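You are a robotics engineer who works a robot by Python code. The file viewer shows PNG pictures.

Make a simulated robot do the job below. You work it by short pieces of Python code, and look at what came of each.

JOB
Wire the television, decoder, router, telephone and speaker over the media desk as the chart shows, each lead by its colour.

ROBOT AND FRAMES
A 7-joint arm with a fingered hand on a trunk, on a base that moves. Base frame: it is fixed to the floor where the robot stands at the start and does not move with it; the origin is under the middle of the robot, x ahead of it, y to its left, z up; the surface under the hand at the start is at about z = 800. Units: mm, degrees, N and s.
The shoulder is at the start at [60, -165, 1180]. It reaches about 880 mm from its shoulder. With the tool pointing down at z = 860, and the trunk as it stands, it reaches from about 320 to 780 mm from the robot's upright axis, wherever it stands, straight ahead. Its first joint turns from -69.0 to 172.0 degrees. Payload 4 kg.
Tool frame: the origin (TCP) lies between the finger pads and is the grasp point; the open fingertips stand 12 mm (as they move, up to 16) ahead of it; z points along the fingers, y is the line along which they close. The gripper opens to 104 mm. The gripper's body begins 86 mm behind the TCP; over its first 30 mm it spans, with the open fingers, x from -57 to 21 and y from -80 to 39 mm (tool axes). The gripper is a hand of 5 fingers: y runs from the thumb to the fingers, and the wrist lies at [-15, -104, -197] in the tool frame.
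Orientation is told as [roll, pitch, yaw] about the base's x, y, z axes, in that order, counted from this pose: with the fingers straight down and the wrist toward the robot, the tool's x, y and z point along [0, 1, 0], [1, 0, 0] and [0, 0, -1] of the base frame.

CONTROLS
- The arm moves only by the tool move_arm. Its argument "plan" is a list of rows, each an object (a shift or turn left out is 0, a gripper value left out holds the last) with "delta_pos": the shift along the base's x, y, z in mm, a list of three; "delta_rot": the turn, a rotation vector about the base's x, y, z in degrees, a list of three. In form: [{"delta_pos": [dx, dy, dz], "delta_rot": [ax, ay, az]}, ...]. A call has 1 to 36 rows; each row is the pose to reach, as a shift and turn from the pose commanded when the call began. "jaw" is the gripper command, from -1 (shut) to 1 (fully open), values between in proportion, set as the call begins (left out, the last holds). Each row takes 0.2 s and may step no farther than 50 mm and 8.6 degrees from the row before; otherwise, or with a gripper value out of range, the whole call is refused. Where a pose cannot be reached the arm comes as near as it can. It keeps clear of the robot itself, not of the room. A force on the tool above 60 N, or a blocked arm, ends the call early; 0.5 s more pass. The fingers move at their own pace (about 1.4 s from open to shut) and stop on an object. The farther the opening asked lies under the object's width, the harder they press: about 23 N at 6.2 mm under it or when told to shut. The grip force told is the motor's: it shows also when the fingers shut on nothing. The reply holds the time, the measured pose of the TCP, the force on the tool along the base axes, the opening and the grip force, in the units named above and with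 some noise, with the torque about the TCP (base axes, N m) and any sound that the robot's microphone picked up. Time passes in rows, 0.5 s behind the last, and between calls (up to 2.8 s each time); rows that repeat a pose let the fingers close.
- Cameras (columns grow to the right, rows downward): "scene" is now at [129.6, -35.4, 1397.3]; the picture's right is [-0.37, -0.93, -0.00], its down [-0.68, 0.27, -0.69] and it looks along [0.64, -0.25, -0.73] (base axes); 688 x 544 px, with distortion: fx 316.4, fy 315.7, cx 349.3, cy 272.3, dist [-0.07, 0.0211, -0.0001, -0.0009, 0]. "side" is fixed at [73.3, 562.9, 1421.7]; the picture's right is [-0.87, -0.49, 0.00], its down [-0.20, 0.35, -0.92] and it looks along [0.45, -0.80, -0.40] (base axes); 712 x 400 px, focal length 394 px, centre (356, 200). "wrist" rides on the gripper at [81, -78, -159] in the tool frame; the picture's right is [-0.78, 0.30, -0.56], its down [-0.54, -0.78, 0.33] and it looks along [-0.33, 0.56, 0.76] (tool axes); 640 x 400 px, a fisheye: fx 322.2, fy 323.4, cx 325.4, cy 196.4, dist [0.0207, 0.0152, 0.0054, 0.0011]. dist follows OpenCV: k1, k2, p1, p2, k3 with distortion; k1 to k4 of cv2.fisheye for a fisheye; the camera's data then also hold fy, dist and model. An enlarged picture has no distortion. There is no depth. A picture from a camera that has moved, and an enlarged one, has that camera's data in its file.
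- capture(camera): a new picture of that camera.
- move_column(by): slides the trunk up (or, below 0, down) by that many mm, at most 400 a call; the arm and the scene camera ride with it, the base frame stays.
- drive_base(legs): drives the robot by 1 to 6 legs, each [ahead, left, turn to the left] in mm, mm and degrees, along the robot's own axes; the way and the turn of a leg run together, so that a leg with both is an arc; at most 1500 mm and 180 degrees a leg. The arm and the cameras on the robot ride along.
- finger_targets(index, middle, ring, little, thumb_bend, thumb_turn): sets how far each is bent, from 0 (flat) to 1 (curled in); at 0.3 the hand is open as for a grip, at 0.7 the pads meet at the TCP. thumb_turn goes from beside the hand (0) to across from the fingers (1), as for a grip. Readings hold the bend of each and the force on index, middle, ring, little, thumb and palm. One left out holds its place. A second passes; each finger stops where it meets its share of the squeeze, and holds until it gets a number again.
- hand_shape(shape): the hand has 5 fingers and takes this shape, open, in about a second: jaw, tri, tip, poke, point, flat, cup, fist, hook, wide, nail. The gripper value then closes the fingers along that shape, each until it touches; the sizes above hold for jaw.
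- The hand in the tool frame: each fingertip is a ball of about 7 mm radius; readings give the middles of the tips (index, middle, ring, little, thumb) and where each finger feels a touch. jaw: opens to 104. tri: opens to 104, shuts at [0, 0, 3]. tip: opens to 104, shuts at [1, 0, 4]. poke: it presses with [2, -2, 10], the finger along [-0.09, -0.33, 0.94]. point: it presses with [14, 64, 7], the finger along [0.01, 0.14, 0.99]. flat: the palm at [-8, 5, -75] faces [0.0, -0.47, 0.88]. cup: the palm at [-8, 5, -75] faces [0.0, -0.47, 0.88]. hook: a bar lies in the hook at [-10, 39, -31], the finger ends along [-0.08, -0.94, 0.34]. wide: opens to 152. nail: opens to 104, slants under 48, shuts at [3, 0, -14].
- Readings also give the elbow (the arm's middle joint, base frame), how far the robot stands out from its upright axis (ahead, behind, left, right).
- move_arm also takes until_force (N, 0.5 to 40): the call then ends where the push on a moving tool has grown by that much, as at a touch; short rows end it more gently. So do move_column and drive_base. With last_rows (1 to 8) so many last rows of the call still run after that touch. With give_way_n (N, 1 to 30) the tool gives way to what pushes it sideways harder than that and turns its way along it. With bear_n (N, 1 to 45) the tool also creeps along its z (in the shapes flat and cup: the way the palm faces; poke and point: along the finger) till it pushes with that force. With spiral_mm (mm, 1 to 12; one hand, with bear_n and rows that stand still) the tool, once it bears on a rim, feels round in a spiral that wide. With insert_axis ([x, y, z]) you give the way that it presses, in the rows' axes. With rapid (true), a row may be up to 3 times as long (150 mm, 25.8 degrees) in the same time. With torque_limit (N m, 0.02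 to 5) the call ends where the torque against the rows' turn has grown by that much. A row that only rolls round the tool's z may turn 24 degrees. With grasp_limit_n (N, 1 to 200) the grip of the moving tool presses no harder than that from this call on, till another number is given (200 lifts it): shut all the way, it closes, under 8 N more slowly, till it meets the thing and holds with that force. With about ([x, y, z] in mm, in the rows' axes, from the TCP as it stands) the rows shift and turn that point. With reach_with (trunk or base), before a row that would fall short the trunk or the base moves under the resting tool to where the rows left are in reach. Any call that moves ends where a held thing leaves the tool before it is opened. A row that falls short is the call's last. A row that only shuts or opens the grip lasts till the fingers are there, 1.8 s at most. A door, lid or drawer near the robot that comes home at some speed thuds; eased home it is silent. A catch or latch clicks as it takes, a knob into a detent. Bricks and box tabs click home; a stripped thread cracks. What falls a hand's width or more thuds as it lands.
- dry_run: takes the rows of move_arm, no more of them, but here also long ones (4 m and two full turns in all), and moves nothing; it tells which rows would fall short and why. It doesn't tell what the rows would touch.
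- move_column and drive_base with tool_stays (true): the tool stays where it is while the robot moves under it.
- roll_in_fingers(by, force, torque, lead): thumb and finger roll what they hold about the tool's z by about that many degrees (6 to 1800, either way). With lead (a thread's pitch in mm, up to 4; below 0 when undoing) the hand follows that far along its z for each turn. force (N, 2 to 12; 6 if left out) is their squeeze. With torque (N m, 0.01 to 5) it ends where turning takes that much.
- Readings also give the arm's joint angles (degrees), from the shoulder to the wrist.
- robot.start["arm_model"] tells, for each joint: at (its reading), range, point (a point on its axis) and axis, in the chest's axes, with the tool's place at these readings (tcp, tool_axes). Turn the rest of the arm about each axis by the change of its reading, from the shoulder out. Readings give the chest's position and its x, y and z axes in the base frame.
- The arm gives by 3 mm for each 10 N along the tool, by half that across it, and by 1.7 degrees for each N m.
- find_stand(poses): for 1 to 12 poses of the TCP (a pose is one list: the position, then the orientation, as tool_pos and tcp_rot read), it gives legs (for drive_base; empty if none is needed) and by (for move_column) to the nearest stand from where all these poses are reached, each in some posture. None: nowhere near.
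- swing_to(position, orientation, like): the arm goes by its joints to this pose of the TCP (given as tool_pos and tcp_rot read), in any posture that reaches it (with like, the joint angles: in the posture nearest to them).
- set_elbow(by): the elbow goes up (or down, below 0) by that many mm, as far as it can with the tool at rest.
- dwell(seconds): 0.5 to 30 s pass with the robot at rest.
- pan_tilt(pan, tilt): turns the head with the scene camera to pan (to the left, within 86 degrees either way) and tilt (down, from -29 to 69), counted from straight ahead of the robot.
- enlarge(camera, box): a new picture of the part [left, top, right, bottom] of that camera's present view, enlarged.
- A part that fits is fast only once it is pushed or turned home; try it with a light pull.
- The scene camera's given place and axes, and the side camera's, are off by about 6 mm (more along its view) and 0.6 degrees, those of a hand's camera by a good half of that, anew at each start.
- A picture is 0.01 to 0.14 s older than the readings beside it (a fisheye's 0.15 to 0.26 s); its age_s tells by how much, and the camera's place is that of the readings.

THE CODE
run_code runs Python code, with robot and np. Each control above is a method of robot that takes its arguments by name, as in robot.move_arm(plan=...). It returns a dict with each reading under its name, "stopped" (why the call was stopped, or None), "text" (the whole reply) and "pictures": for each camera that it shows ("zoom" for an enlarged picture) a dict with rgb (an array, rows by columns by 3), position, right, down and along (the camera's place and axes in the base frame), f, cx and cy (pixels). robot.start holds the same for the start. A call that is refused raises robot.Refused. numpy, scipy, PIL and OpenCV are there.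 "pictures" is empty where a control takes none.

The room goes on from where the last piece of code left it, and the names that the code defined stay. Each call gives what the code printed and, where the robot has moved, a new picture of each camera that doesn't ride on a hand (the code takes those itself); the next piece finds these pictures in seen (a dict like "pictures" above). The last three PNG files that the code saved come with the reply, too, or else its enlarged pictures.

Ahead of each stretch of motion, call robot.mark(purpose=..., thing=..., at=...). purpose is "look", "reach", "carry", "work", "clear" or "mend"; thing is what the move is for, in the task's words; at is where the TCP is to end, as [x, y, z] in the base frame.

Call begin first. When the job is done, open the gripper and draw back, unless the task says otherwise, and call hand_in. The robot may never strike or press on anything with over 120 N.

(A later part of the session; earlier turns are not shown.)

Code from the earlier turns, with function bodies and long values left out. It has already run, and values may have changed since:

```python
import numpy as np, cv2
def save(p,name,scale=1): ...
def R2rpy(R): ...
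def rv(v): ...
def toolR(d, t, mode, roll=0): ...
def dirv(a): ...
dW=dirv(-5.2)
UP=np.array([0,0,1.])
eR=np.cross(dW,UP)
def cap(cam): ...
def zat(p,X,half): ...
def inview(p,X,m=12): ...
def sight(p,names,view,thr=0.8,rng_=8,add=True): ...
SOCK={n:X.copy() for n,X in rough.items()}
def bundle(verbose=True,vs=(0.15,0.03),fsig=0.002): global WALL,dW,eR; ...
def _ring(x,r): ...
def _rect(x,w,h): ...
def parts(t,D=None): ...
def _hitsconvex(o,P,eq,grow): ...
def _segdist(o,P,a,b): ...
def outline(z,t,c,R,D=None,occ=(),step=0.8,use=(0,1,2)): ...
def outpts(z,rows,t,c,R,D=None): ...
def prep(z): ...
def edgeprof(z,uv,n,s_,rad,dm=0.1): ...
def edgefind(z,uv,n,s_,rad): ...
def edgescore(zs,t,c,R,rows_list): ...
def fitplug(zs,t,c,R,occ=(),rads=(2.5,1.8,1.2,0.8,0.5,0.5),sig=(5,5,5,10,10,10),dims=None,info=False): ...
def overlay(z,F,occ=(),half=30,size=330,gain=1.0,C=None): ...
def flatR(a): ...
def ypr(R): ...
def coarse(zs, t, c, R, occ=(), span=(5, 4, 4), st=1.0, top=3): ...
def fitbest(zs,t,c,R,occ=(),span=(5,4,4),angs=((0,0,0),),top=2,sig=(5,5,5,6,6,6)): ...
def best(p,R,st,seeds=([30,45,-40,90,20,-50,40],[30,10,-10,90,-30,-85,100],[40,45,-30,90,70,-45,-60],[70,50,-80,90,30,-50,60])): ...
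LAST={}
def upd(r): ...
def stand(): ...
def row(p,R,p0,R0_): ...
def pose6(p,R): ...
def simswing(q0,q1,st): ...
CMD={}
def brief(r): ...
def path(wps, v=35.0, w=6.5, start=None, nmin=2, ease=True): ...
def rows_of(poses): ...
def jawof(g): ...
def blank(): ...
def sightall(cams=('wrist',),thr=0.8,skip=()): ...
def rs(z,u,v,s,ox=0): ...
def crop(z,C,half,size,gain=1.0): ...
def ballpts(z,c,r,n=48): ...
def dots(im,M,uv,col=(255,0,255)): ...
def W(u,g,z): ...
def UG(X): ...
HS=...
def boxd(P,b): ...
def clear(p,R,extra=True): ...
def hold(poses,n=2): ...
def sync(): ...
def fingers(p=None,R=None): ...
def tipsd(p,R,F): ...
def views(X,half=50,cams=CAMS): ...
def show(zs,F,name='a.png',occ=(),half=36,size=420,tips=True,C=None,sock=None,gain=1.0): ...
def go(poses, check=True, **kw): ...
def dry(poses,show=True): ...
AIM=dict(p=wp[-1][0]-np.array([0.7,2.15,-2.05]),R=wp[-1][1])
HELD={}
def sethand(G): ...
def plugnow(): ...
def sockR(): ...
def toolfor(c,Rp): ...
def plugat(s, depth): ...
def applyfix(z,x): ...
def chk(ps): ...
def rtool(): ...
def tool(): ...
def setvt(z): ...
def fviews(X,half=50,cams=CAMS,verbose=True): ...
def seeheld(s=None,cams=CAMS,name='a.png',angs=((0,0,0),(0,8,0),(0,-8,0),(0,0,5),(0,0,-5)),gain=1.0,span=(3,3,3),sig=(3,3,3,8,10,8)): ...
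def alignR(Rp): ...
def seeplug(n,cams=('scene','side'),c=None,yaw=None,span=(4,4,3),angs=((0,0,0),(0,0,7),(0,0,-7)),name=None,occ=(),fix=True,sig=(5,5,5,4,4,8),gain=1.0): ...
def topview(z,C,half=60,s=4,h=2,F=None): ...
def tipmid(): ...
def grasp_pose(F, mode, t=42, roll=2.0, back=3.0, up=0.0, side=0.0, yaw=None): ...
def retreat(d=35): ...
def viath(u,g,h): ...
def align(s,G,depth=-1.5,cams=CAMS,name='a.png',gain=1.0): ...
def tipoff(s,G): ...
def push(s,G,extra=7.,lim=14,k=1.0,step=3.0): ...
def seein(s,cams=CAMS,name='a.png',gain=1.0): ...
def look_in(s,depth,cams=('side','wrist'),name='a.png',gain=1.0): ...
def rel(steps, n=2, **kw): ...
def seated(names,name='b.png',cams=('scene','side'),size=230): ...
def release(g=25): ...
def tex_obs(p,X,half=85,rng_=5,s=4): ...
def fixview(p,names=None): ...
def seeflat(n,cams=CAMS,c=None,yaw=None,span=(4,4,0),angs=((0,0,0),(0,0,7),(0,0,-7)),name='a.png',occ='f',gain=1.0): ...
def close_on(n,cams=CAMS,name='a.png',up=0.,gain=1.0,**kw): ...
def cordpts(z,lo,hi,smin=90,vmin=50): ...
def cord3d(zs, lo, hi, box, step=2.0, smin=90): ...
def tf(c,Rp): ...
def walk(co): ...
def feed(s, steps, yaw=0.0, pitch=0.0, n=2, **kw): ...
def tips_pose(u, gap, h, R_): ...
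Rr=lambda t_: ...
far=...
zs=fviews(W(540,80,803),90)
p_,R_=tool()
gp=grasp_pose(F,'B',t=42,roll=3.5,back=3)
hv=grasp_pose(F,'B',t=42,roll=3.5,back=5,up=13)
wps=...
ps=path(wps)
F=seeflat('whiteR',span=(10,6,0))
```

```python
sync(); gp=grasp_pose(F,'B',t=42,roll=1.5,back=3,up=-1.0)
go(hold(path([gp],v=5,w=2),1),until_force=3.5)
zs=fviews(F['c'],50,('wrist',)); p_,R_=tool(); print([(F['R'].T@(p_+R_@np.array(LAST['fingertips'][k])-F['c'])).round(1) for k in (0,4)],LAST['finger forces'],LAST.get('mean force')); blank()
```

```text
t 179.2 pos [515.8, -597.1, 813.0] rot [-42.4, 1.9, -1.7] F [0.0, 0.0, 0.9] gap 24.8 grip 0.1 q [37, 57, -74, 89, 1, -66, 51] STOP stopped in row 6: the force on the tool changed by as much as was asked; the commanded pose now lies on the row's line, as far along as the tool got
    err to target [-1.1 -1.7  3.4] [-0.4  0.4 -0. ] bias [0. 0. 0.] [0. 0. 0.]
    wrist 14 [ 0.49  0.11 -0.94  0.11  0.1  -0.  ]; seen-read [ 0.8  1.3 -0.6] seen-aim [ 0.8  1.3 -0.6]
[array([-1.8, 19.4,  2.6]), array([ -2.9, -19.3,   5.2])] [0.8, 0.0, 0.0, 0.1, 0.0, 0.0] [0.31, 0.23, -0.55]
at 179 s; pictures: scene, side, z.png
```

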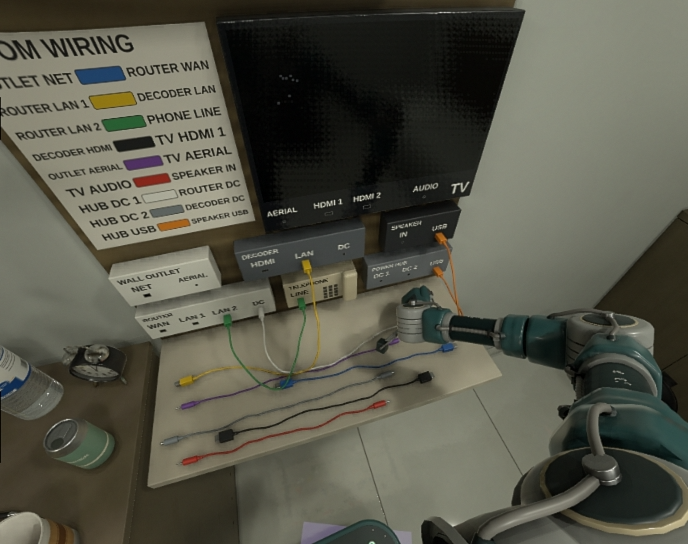

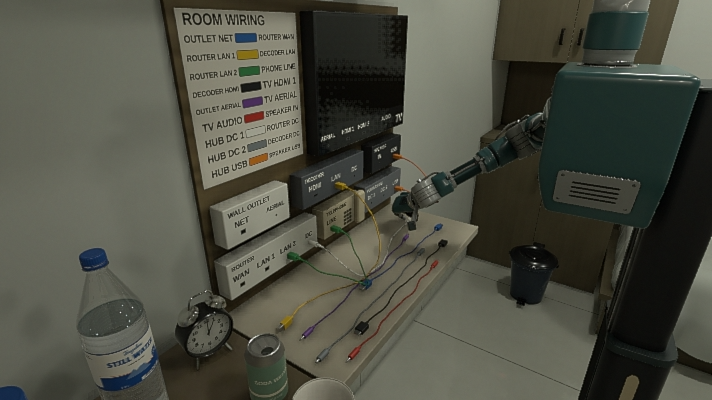

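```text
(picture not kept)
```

```python
sync(); gp=grasp_pose(F,'B',t=42,roll=-1.8,back=3,up=-0.3)
print([(F['R'].T@(gp[0]+gp[1]@np.array(LAST['fingertips'][k])-F['c'])).round(1) for k in (0,4)])
go(path([gp],v=5,w=2),check=False)
robot.mark(purpose='carry',thing='white lead, plug to hub DC 1',at=(SOCK['DC1']-dW*38).round().tolist())
G=close_on('whiteR',up=-0.6,cams=('side','wrist')); print(LAST.get('mean force'))
```

```text
[array([-2.1, 19.7,  2.9]), array([ -3.4, -19.1,   3.1])]
t 180.4 pos [515.7, -596.8, 812.6] rot [-42.0, -1.7, -2.2] F [0.4, 0.7, 2.5] gap 25.6 grip 0.1 q [35, 57, -74, 89, -3, -65, 55]  
    err to target [-1.1 -1.4  1.1] [ 0.   0.1 -0.6] bias [-0.2 -0.1  0.5] [ 0.1  0.  -0.3]
t 181.9 pos [517.8, -595.3, 811.9] rot [-42.1, -2.0, -2.2] F [1.9, 0.0, 3.9] gap 5.7 grip 22.8 q [35, 57, -74, 89, -3, -65, 55]  
    err to target [1.9 1.4 0.4] [-0.  -0.3 -0.3] bias [1.9 1.4 0.4] [-0.  -0.3 -0.3]
[25.4, 0.0, 0.0, 0.0, 21.4, 0.0] [ 1.2 10.6  4.4] [-1.  -9.9  1.9]
    side 6 [-0.02  0.01 -0.02  0.   -0.    0.01];    wrist 13 [ 0.29 -0.34 -1.89  0.11 -0.01  0.07]; seen-read [ 0.3 -0.1  0.4] seen-aim [2.2 1.3 0.9]
held [553.9  85.8 806.5] [-89.5  -0.7   0.1] [0.72, 0.92] pinch in plug frame [-1.4  1.   3.5]
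[1.23, 0.16, 4.81]
at 182 s; pictures: scene, side, a.png
```

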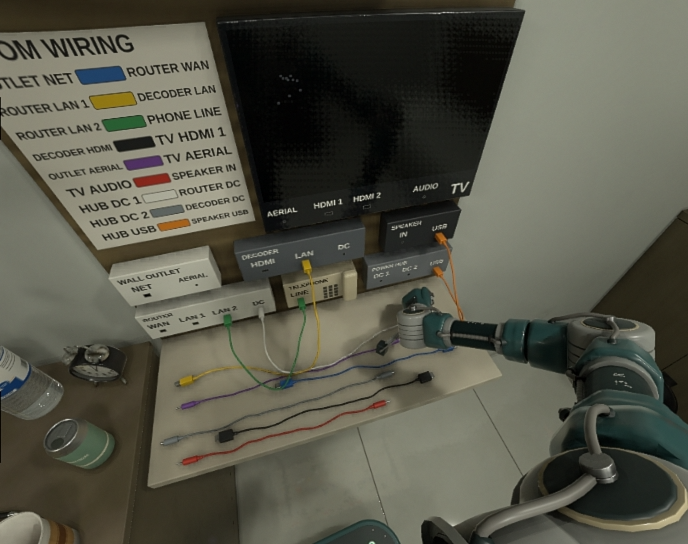

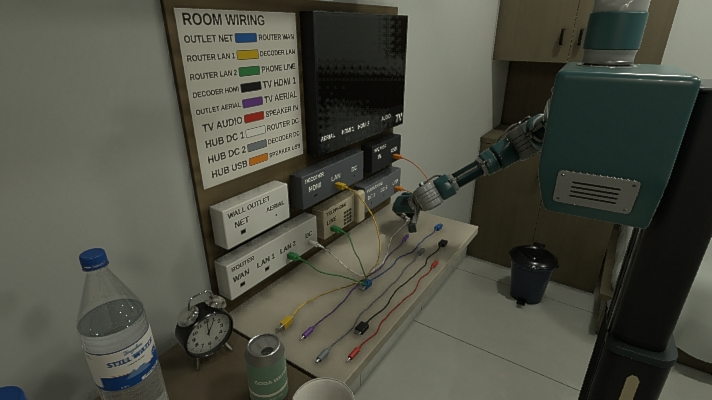

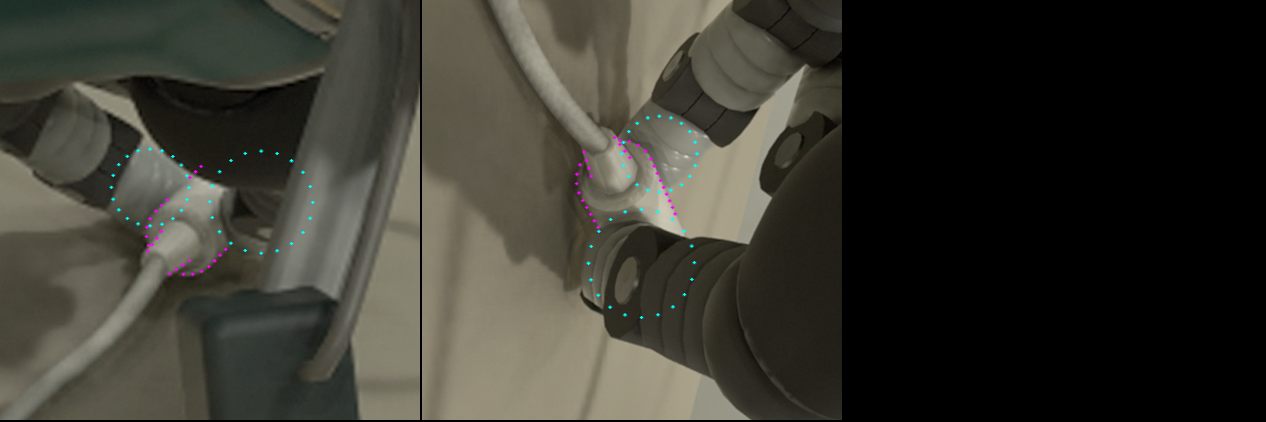

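```python
c,Rp=plugnow(); CMD.update(AIM); s='DC1'
wp=[toolfor(c+UP*18-eR*4,Rp),toolfor(W(515,98,860),flatR(-65)),toolfor(W(462,85,888),flatR(-28)),toolfor(SOCK[s]-dW*50+eR*2,flatR(-8)),toolfor(plugat(s,-9),sockR())]
ps=path(wp); chk(ps); go(hold(ps,2),grasp_limit_n=11); G=seeheld(s); print(LAST['finger forces'])
FT=np.array(LAST['fingertips']); p_,R_=tool(); print('pinch',(G['R'].T@(p_+R_@((FT[0]+FT[4])/2+[0,0.4,0])-G['c'])).round(1))
```

```text
rows 16 min clearance (31.1, 'hub') desk 26.9
t 186.3 pos [579.5, -489.9, 892.9] rot [-42.9, -2.4, 82.6] F [0.0, -0.4, -0.4] gap 6.5 grip 4.9 q [67, 68, -103, 85, -9, 18, 24]  
    err to target [ 2.1  1.  -2.3] [ 0.3 -0.1 -0.2] bias [ 2.1  1.  -2.3] [ 0.3 -0.1 -0.2]
    scene 4 [-0.04  0.03  0.04 -0.   -0.01 -0.01];    side 5 [-0.02  0.01 -0.02  0.   -0.    0.01];    wrist 44 [ 1.43 -0.23 -2.02  0.04  0.01  0.02]; seen-read [-1.   1.8  2.2] seen-aim [ 1.1  2.8 -0. ]
plug [438.1  30.2 887.8] moved in hand [ 0.9  0.6 -1.5] [ 0.  -1.5 -1.1] q [0.75, 0.69] sd [0.13 0.1  0.07 0.01 0.32 0.48]
tip to socket (right, gap, up) [-3.03  7.23 -0.88] yaw,pitch,roll [-1.2  1.6  0.5]
[5.4, 0.0, 0.0, 0.0, 5.4, 0.1]
pinch [-2.2 -0.4  4. ]
at 186 s; pictures: scene, side, a.png
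```

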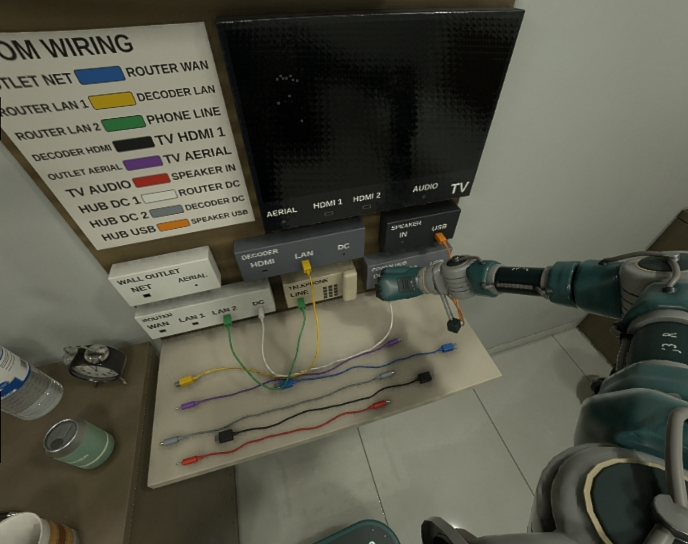

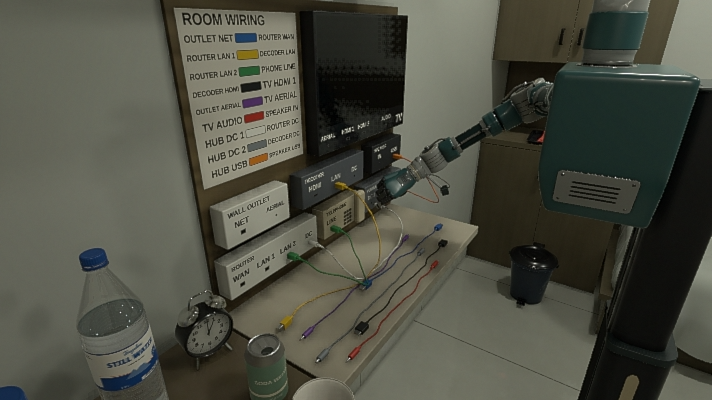

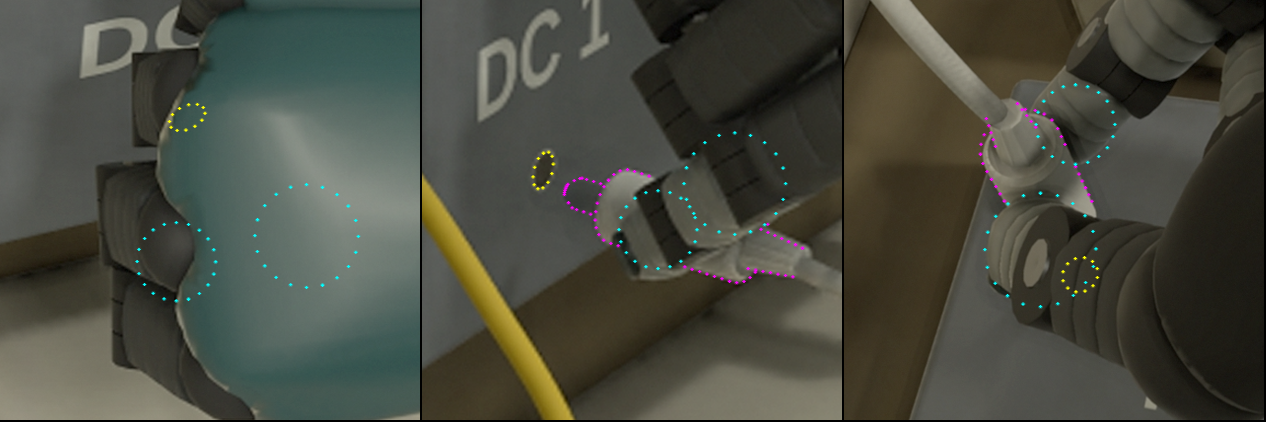

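```python
G=align(s,G,cams=('side','wrist')); print(LAST['finger forces'])
FT=np.array(LAST['fingertips']); p_,R_=tool(); print('pinch',(G['R'].T@(p_+R_@((FT[0]+FT[4])/2+[0,0.4,0])-G['c'])).round(1))
```

```text
t 187.4 pos [584.2, -493.7, 895.9] rot [-41.0, -2.1, 83.8] F [-0.3, -0.4, 0.1] gap 6.5 grip 5.4 q [70, 67, -106, 83, -14, 21, 31]  
    err to target [ 0.1 -1.5 -0.9] [-0.4  0.3 -0.1] bias [ 1.2  1.3 -0.9] [ 0.1  0.3 -0.2]
    side 5 [-0.02  0.01 -0.02  0.   -0.    0.01];    wrist 44 [ 0.48 -0.72 -0.7   0.08  0.1   0.05]; seen-read [0.9 1.8 0.1] seen-aim [ 2.1  3.1 -0.8]
plug [443.6  24.6 889.6] moved in hand [-1.  -2.4  1.1] [ 0.  -0.2  1.3] q [0.13, 0.3] sd [0.38 0.26 0.25 0.01 0.77 1.38]
tip to socket (right, gap, up) [1.41 1.64 0.24] yaw,pitch,roll [ 1.4 -0.   0.2]
[0.0, 0.0, 0.0, 0.1, 0.0, 0.0]
pinch [-3.3  1.4  4. ]
at 188 s; pictures: scene, side, a.png
```

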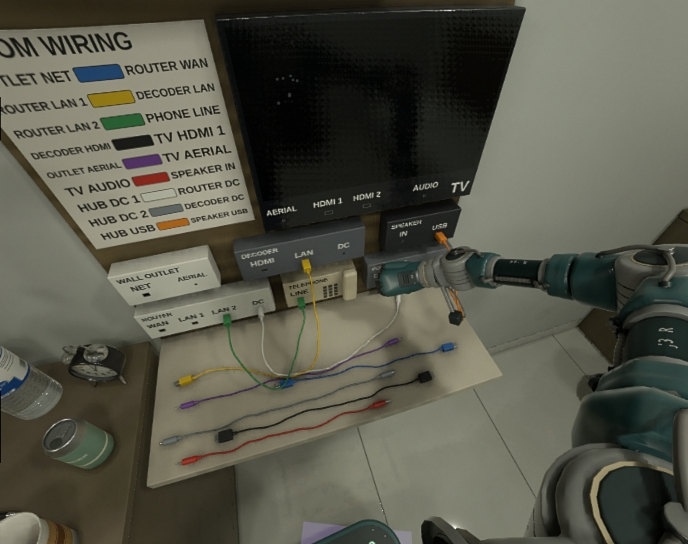

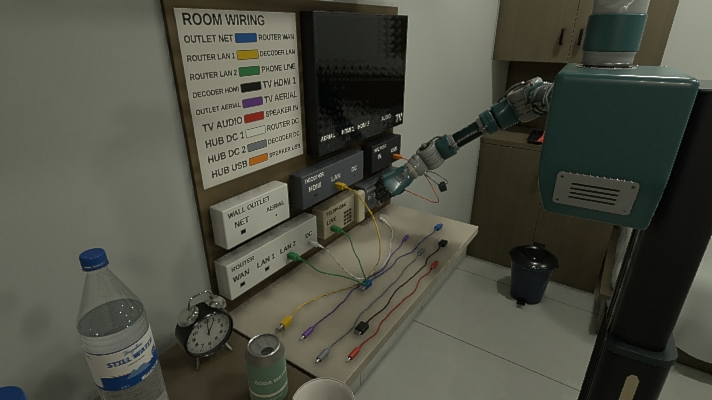

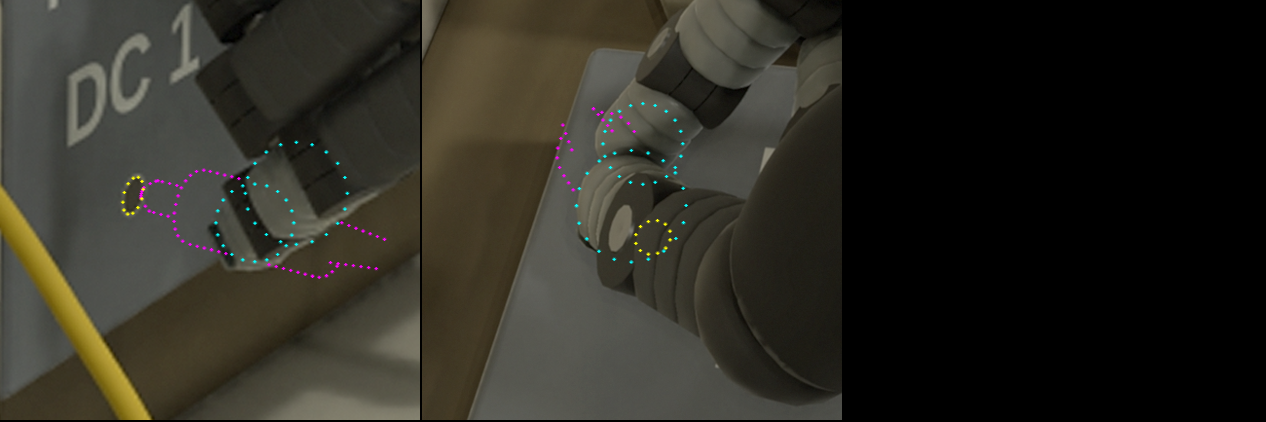

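```python
print(LAST['text'][:600])
zs=fviews(W(470,40,803),90); save(np.hstack([topview(z,W(465,45,803),75,3) for z in zs]),'b.png')
print(HS)
```

```text
time: 187.4
tool_pos: [584.2, -493.7, 895.9]
tcp_rot: [-41.0, -2.1, 83.8]
contact_force: [-0.3, -0.4, 0.1]
ft_torque: [0.02, -0.02, 0.03]
finger_gap: 6.5
finger_force: 5.4
shape: tip
bend: [0.71, 1.0, 1.0, 1.0, 0.66, 1.0]
finger forces: [0.0, 0.0, 0.0, 0.1, 0.0, 0.0]
fingertips: [[1.9, 4.7, 2.7], [-8.6, -2.9, -57.5], [-24.2, -5.1, -64.2], [-36.6, -5.9, -69.3], [1.3, -6.9, 0.6]]
joint angles: [69.8, 67.1, -105.5, 82.6, -13.8, 21.1, 30.6]
elbow: [198.6, -648.5, 1236.6]
joints allow a turn about the tool's z of: [110.0, -200.0]
trunk travel left (down, up): [-790.0, 120.0]
robot x, y, heading: [-
    scene 4 [-0.05  0.02  0.05 -0.   -0.01 -0.01];    side 5 [-0.02  0.01 -0.02  0.   -0.    0.01];    wrist 44 [ 0.48 -0.72 -0.7   0.08  0.1   0.05]; seen-read [0.9 1.8 0.1] seen-aim [ 2.1  3.1 -0.8]
[[   2.    27.5  -10.     7.8]
 [   4.5   34.4  -34.3    8.2]
 [   6.5   32.5  -46.     9. ]
 [   8.    31.   -57.     9.5]
 [  10.    29.   -68.     9.5]
 [  11.5   27.   -79.    10. ]
 [  12.    20.   -86.    12. ]
 [  10.     0.  -100.    13. ]
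 [   5.   -25.  -120.    18. ]
 [  -9.    29.   -30.     8. ]
 [  -8.5    3.   -29.5    7.8]
 [  -9.    27.   -58.     9.5]
 [  -9.    26.   -82.    11. ]
 [ -27.    27.   -36.     8. ]
 [ -25.5    1.   -36.     7.8]
 [ -28.    24.   -82.    11. ]
 [ -43.    22.   -52.     8. ]
 [ -39.     0.   -48.     7.8]
 [ -47.    18.   -86.    11. ]
 [ -44.   -10.  -100.    14. ]
 [   0.   -30.   -13.     9.5]
 [   2.   -35.   -42.    11. ]
 [   6.   -33.   -70.    15. ]
 [ -15.   -55.  -135.    36. ]
 [ -15.   -80.  -165.    40. ]
 [ -15.  -104.  -197.    48. ]
 [  81.   -78.  -159.    10. ]
 [  87.   -88.  -173.    24. ]
 [  50.   -80.  -165.    12. ]]
at 188 s; pictures: b.png
```

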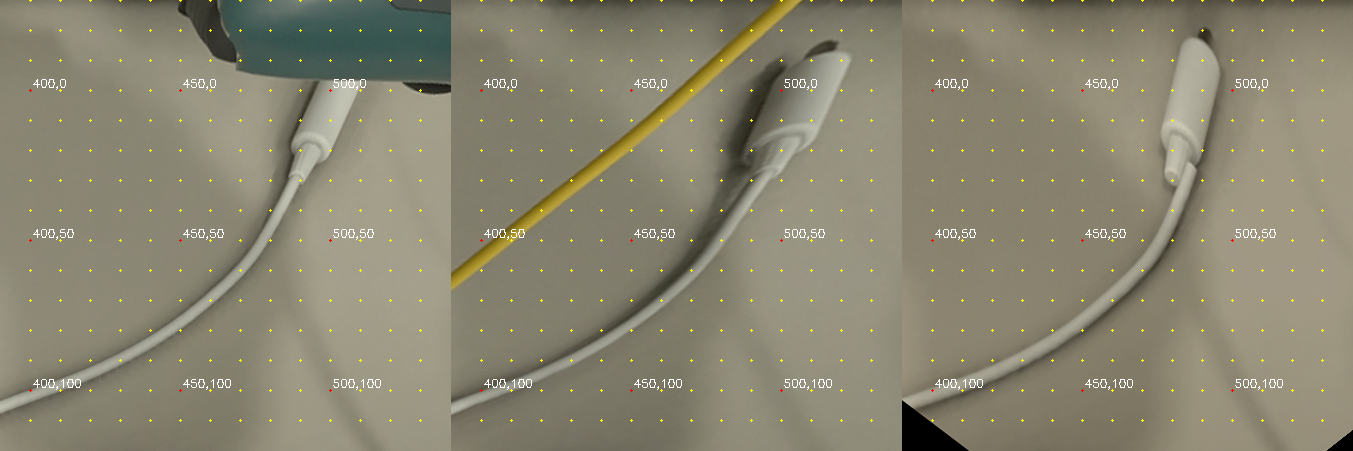

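```python
F=seeflat('whiteR',c=W(496,11,806),yaw=-28,span=(6,6,0),angs=((0,0,0),(0,0,8),(0,0,-8)),occ=())
CMD.update(AIM)
for t_ in (48,50,52,54):
    for bk in (3,6):
        gp=grasp_pose(F,'B',t=t_,roll=-1.5,back=bk); hv=grasp_pose(F,'B',t=t_,roll=-1.5,back=bk+4,up=12)
        print(t_,bk,clear(*gp),clear(*hv))
# fingertips, close up
p_,R_=tool(); zs=fviews(p_,22,('side','wrist')); save(np.hstack([cv2.resize((255*(z['rgb']/255.)**0.6).astype(np.uint8),None,fx=600/z['rgb'].shape[0],fy=600/z['rgb'].shape[0]) for z in zs]),'b.png')
```

```text
scene 4 [-0.05  0.02  0.05 -0.   -0.01 -0.01];    side 5 [-0.02  0.01 -0.02  0.    0.    0.01];    wrist 44 [ 0.48 -0.72 -0.7   0.08  0.1   0.05]; seen-read [0.9 1.8 0.1] seen-aim [ 2.1  3.1 -0.8]
whiteR u,gap,z [496.6  10.9 806. ] ypr [-29.2  -0.3  -0. ] desk 799.5 [0.54, 0.88, 0.04] sd [0.16 0.05 0.07 0.01 0.35 0.28]
48 3 (8.0, 'hub', 9.9) (8.2, 'hub', 21.9)
48 6 (10.4, 'hub', 9.9) (11.0, 'hub', 21.9)
50 3 (9.7, 'hub', 9.5) (9.7, 'hub', 21.5)
50 6 (11.9, 'hub', 9.5) (12.4, 'hub', 21.5)
52 3 (11.1, 'hub', 9.1) (11.2, 'hub', 21.1)
52 6 (13.4, 'hub', 9.1) (13.9, 'hub', 21.1)
54 3 (12.6, 'hub', 8.7) (12.6, 'hub', 20.7)
54 6 (14.9, 'hub', 8.7) (15.3, 'hub', 20.7)
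    side 5 [-0.02  0.01 -0.02  0.    0.    0.01];    wrist 44 [ 0.48 -0.72 -0.7   0.08  0.1   0.05]; seen-read [0.9 1.8 0.1] seen-aim [ 2.1  3.1 -0.8]
at 188 s; pictures: a.png, b.png
```

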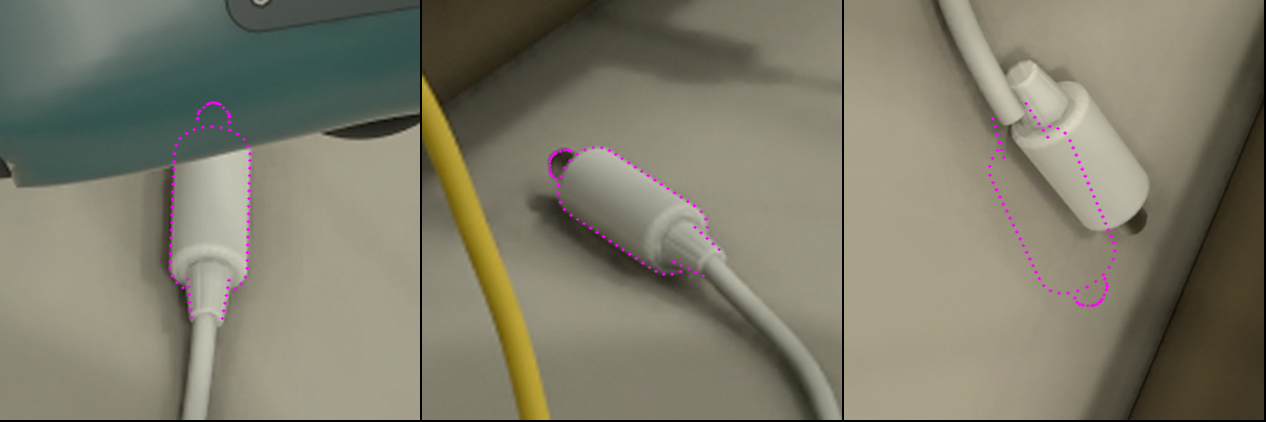

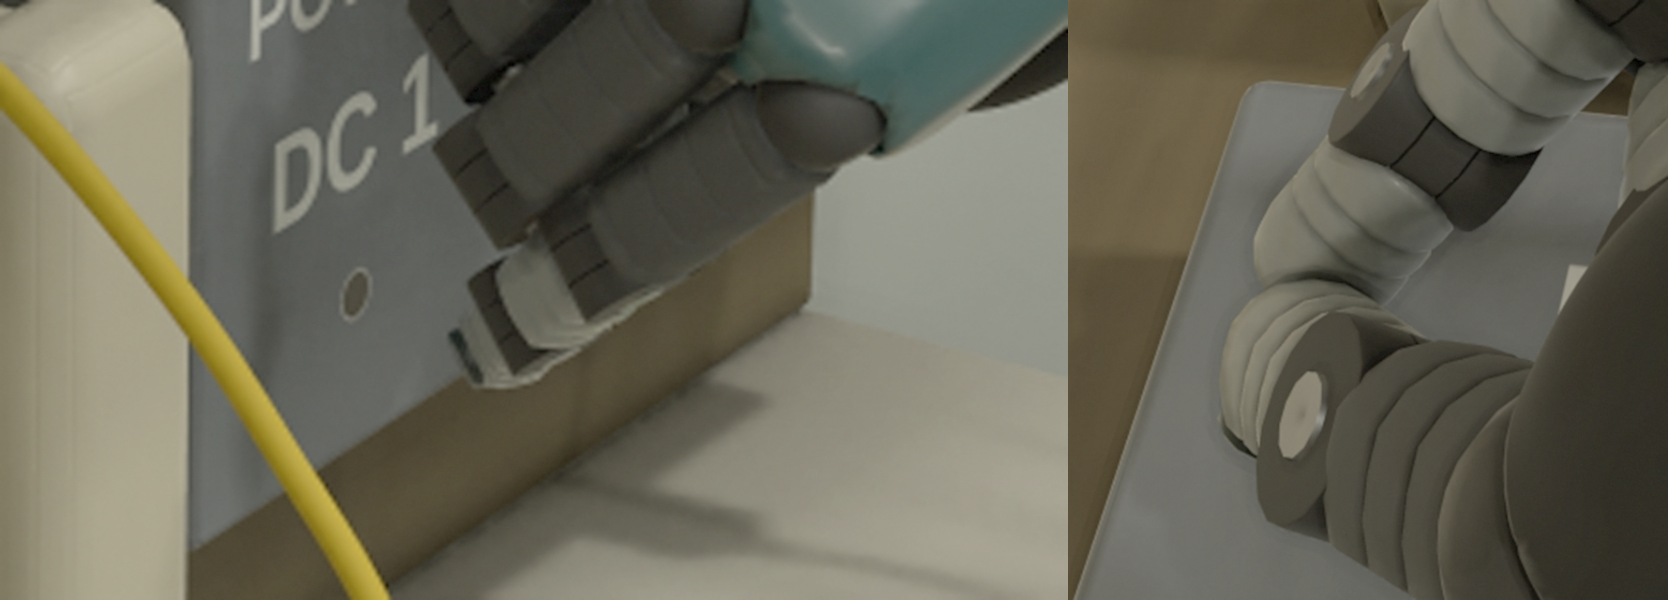

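```python
CMD.update(AIM)
gp=grasp_pose(F,'B',t=52,roll=-1.5,back=3); hv=grasp_pose(F,'B',t=52,roll=-1.5,back=6,up=11)
wps=[(AIM['p']-dW*14+eR*14-UP*8,toolR(dirv(-10),45,'B',1.5)),(hv[0]-dW*14+UP*22-eR*10,toolR(dirv(-24),51,'B',1.5)),hv]
ps=path(wps,v=25); chk(ps)
robot.mark(purpose='mend',thing='white lead, dropped plug',at=gp[0].round().tolist())
go(hold(ps,2),jaw=jawof(22))
F=seeflat('whiteR',cams=('side','wrist'))
```

```text
rows 6 min clearance (10.3, 'hub') desk 20.1
t 189.4 pos [590.3, -542.3, 820.2] rot [-51.7, -1.7, 60.9] F [-0.3, 0.3, 0.4] gap 21.9 grip 0.0 q [20, 57, -50, 79, 4, 0, -6]  
    err to target [-0.   0.7 -2. ] [0.3 0.2 0.1] bias [-0.   0.7 -2. ] [0.3 0.2 0.1]
    side 6 [-0.02  0.02 -0.02  0.    0.    0.01];    wrist 15 [ 0.13  0.45 -1.    0.11  0.    0.12]; seen-read [1.1 1.6 0. ] seen-aim [ 1.1  2.3 -2. ]
whiteR u,gap,z [496.4  10.7 806. ] ypr [-29.6  -0.1  -0. ] desk 799.5 [0.72, 0.83] sd [0.27 0.15 0.08 0.01 0.48 0.83]
   tips in plug frame [array([-6.5, 21.3, 11.7]), array([ -6.5, -16.3,  11.9])] clear (9.5, 'hub', 18.2)
at 189 s; pictures: scene, side, a.png
```

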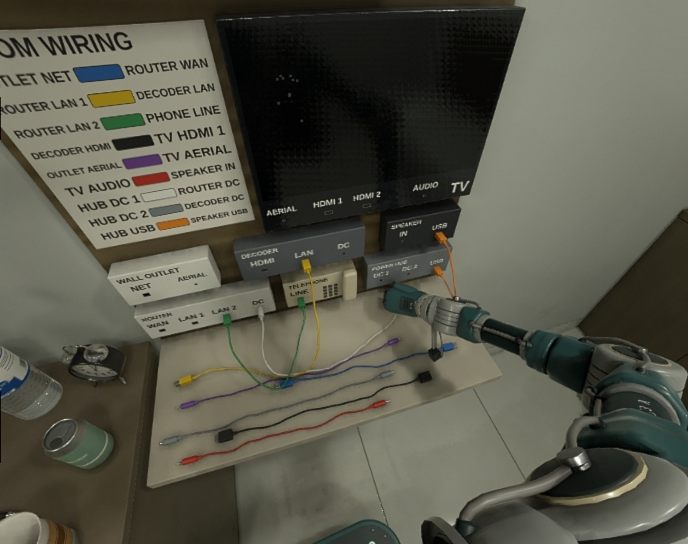

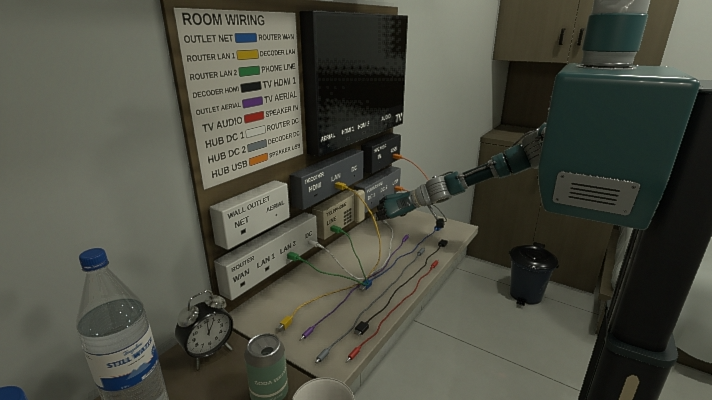

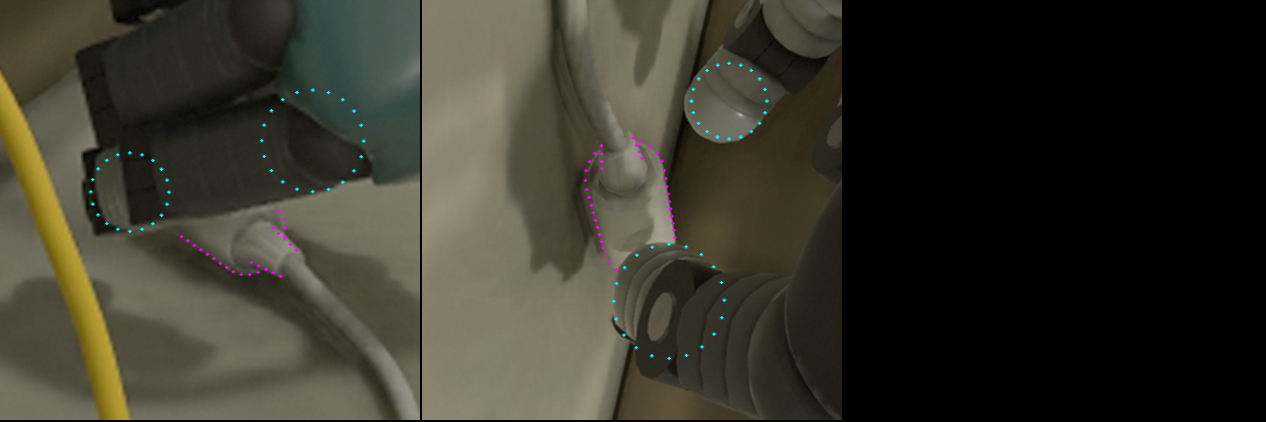

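```python
sync(); gp=grasp_pose(F,'B',t=52,roll=-1.5,back=3,up=-2.5); mid=grasp_pose(F,'B',t=52,roll=-1.5,back=3.3,up=2.5)
ps=path([mid],v=5,w=2)+path([gp],v=1.7,w=2,start=mid)
go(hold(ps,1),until_force=4)
def tipsin(F):
    p_,R_=tool(); FT=np.array(LAST['fingertips']); o=[(F['R'].T@(p_+R_@FT[k]-F['c'])).round(1) for k in (0,4)]
    print('tips in plug frame',o,'forces',LAST['finger forces'],'mean F',LAST.get('mean force'),'touch',LAST.get('touch')); return o
zs=fviews(F['c'],50,('wrist',)); tipsin(F); blank()
```

```text
t 191.8 pos [591.8, -545.6, 808.9] rot [-52.1, -1.3, 60.0] F [-0.6, 0.4, 2.6] gap 21.0 grip 0.1 q [19, 55, -48, 76, 3, 0, -7]  
    err to target [-1.4 -1.3  0.2] [-0.2  0.  -0.4] bias [-0.3  1.  -1.8] [ 0.3  0.2 -0. ]
    wrist 15 [-0.24  0.6  -0.11  0.08  0.02  0.  ]; seen-read [1.9 2.1 1.7] seen-aim [ 1.6  3.1 -0.2]
tips in plug frame [array([-2.8, 19.9,  1.9]), array([ -2.9, -17.2,   2.9])] forces [0.1, 0.1, 0.0, 0.1, 3.0, 0.1] mean F [0.0, -0.98, -0.17] touch [None, None, None, None, [2.6, -22.1, 11.7]]
at 192 s; pictures: scene, side, z.png
```

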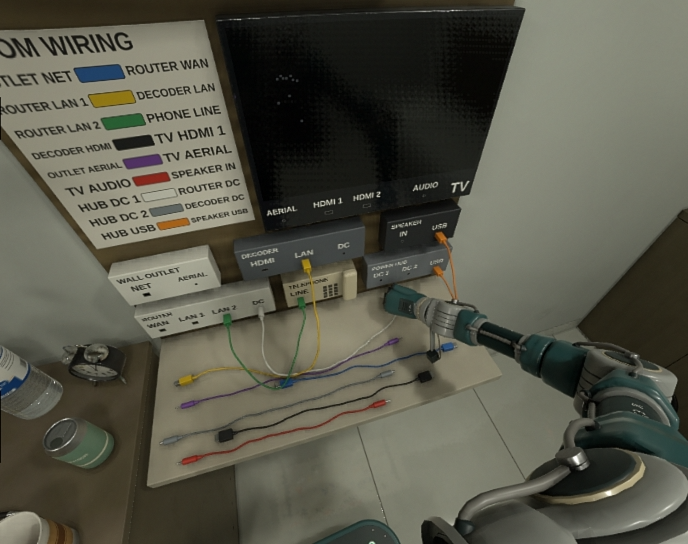

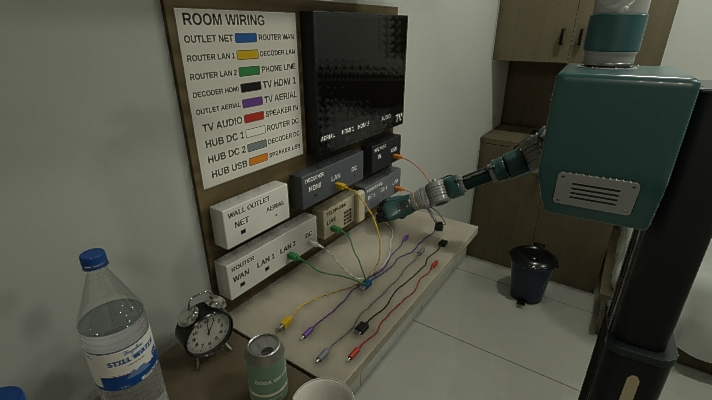

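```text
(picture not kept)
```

```python
CMD.update(AIM)
go([(AIM['p']-UP*1.0,AIM['R'])]*3,jaw=-1,grasp_limit_n=6,check=False)
G=seeplug('whiteR',('side','wrist'),F['c'],None,(3,3,0),((0,0,0),(0,0,4),(0,0,-4)),'a.png','f',sig=(3,3,0.2,1,1,5)); tipsin(G); print(LAST['fingertips'][0],LAST['fingertips'][4]); sethand(G); print(HELD['c'].round(2))
```

```text
t 192.9 pos [594.2, -543.4, 810.7] rot [-52.3, -1.6, 60.1] F [-0.3, 1.5, 5.8] gap 3.6 grip 6.1 q [19, 55, -48, 76, 3, 0, -7]  
    err to target [2.1 3.2 1. ] [ 0.5 -0.2  0.1] bias [2.1 3.2 1. ] [ 0.5 -0.2  0.1]
    side 6 [-0.02  0.01 -0.02  0.   -0.    0.01];    wrist 15 [ 1.1   0.13 -1.47  0.14  0.06  0.13]; seen-read [-0.   0.7  0.5] seen-aim [2.1 3.9 1.5]
whiteR u,gap,z [493.9   5.8 806.1] ypr [-32.1   0.7  -0. ] desk 799.6 [0.67, 0.68] sd [0.5  0.48 0.15 0.01 0.59 1.67]
tips in plug frame [array([-4.9, 10.7,  2.4]), array([ -5.2, -13.2,   4.3])] forces [9.6, 0.0, 0.0, 0.0, 4.6, 0.0] mean F [-0.3, 0.67, 4.52] touch [[0.9, 11.3, 10.1], None, None, None, [0.7, -5.9, 4.2]]
[-0.1, 12.5, 5.3] [-1.3, -11.3, 2.7]
[-1.25  1.51 10.09]
at 193 s; pictures: scene, side, a.png
```

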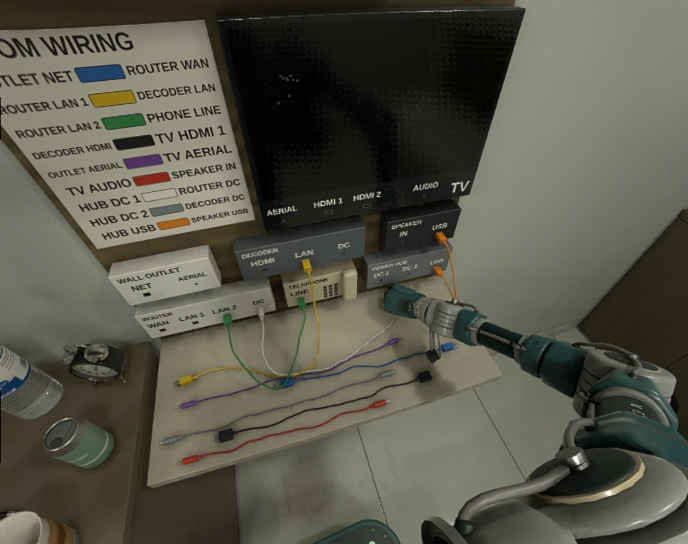

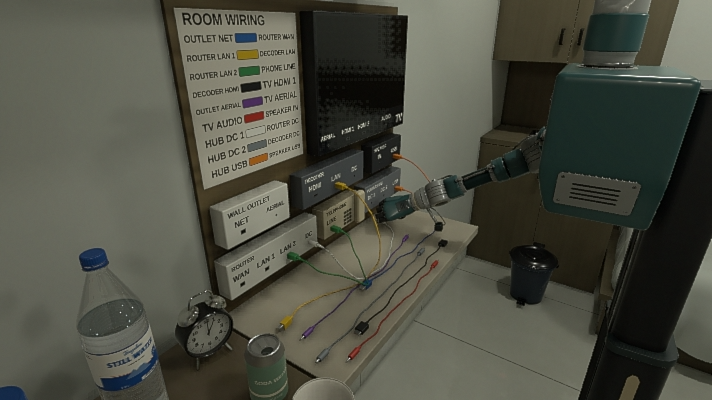

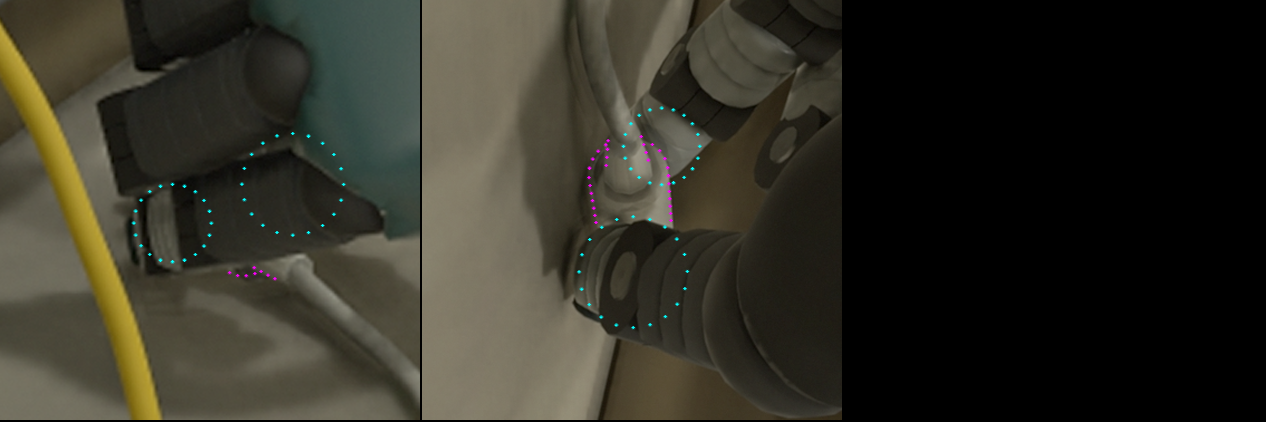

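```python
CMD.update(AIM); p_,R_=tool(); FT=np.array(LAST['fingertips']); ax=G['R'][:,0]
piv=AIM['p']+R_@FT[0]; Q=rv(ax*5.5); print('thumb moves',(Q@(R_@(FT[4]-FT[0]))-R_@(FT[4]-FT[0])).round(1))
tg=(piv+Q@(AIM['p']-piv)-UP*0.3,Q@AIM['R']); print(clear(*tg))
go(hold(path([tg],v=3,w=2.5),1))
G=seeplug('whiteR',('side','wrist'),G['c'],None,(3,3,0),((0,0,0),(0,0,4),(0,0,-4)),'a.png','f',sig=(3,3,0.2,1,1,5)); tipsin(G); print(LAST['fingertips'][0],LAST['fingertips'][4]); sethand(G); print(HELD['c'].round(2))
```

```text
thumb moves [-0.  -0.1 -2.3]
(13.8, 'hub', 3.5)
t 194.3 pos [593.8, -544.1, 808.5] rot [-52.6, -6.9, 60.2] F [-2.0, 1.1, 6.1] gap 3.5 grip 5.5 q [15, 53, -42, 73, 3, 6, -8]  
    err to target [1.8 2.7 0.3] [ 0.3 -0.2  0.1] bias [1.8 2.7 0.3] [ 0.3 -0.2  0.1]
    side 6 [-0.02  0.01 -0.03  0.   -0.    0.01];    wrist 9 [ 1.58 -0.08 -0.49  0.09  0.03 -0.18]; seen-read [0.3 0.7 1.1] seen-aim [2.1 3.4 1.4]
whiteR u,gap,z [494.3   7.8 806.3] ypr [-30.8   0.5  -0. ] desk 799.8 [0.65, 0.78] sd [0.35 0.17 0.12 0.01 0.52 0.81]
tips in plug frame [array([-4.2, 11.4,  0.8]), array([ -1.9, -10.7,   2.9])] forces [8.2, 0.0, 0.0, 0.1, 12.4, 0.0] mean F [-0.3, 0.67, 4.52] touch [[0.3, 8.4, 5.4], None, None, None, [-1.3, -7.4, 7.8]]
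[1.4, 12.1, 4.7] [-3.4, -9.6, 3.3]
[-1.44  0.61  7.5 ]
at 194 s; pictures: scene, side, a.png
```

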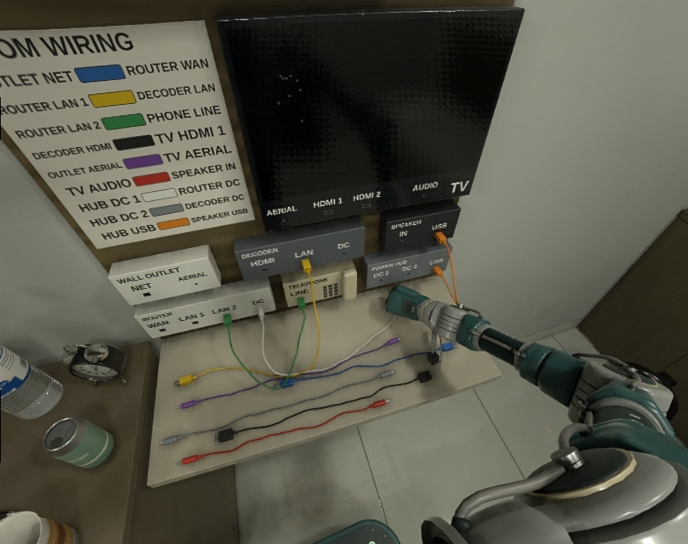

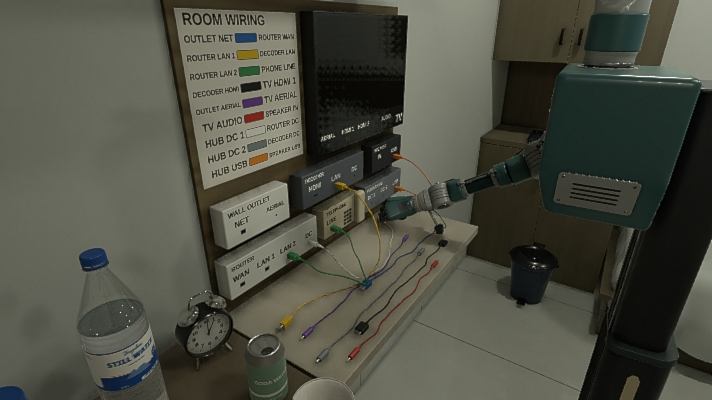

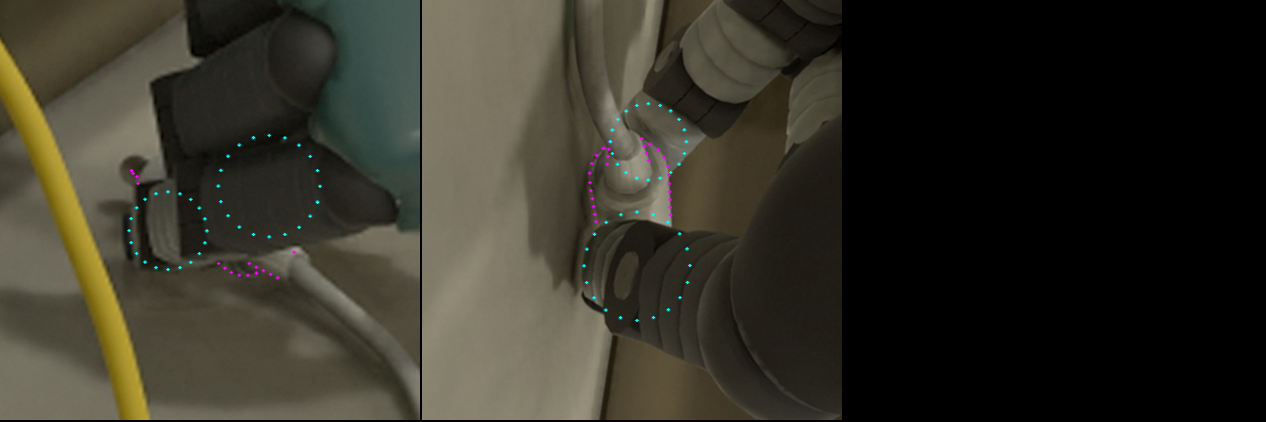

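```python
c,Rp=plugnow(); CMD.update(AIM); s='DC1'; off=tool()[0]-AIM['p']
wp=[toolfor(c+UP*9-dW*5,Rp),toolfor(W(476,36,845),flatR(-22)),toolfor(W(450,42,880),flatR(-10)),toolfor(plugat(s,-10),sockR())]
wp=[(a-off*np.array([0.6,0.8,0]),b) for a,b in wp]
ps=path(wp,v=22); chk(ps)
robot.mark(purpose='carry',thing='white lead, plug to hub DC 1',at=ps[-1][0].round().tolist())
go(hold(ps,1)); G=seeheld(s,cams=('side','wrist')); tipsin(G); sethand(G); print(HELD['c'].round(2),LAST['fingertips'][0],LAST['fingertips'][4])
```

```text
rows 7 min clearance (14.3, 'hub') desk 13.1
t 196.1 pos [571.8, -493.4, 888.9] rot [-52.2, -7.0, 86.6] F [-0.6, -0.2, -0.1] gap 2.7 grip 3.0 q [36, 68, -68, 82, -9, 26, 10]  
    err to target [ 0.   1.2 -3.8] [0.2 0.  0.1] bias [ 0.   1.2 -3.8] [0.2 0.  0.1]
    side 5 [-0.02  0.01 -0.03  0.   -0.    0.01];    wrist 29 [-0.54 -3.69 -1.5  -0.96 -0.1  -0.06]; seen-read [-0.8 -0.   0.6] seen-aim [-0.8  1.2 -3.2]
plug [443.5  33.1 884.1] moved in hand [ 1.8 -0.1 -2.1] [-0.   0.3  2.4] q [0.86, 0.6] sd [0.16 0.15 0.08 0.01 0.44 0.85]
tip to socket (right, gap, up) [ 1.16 10.17 -5.33] yaw,pitch,roll [ 1.8 -0.2  0.2]
tips in plug frame [array([-5.5, 11.8,  2.9]), array([ -5.4, -11.8,   2.2])] forces [4.7, 0.0, 0.0, 0.1, 4.7, 0.0] mean F [-0.3, 0.67, 4.52] touch [[1.4, 6.8, 4.7], None, None, None, [1.2, -5.8, 4.1]]
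[-0.89  0.19 10.17] [1.4, 12.1, 4.7] [-0.6, -11.4, 3.9]
at 196 s; pictures: scene, side, a.png
```

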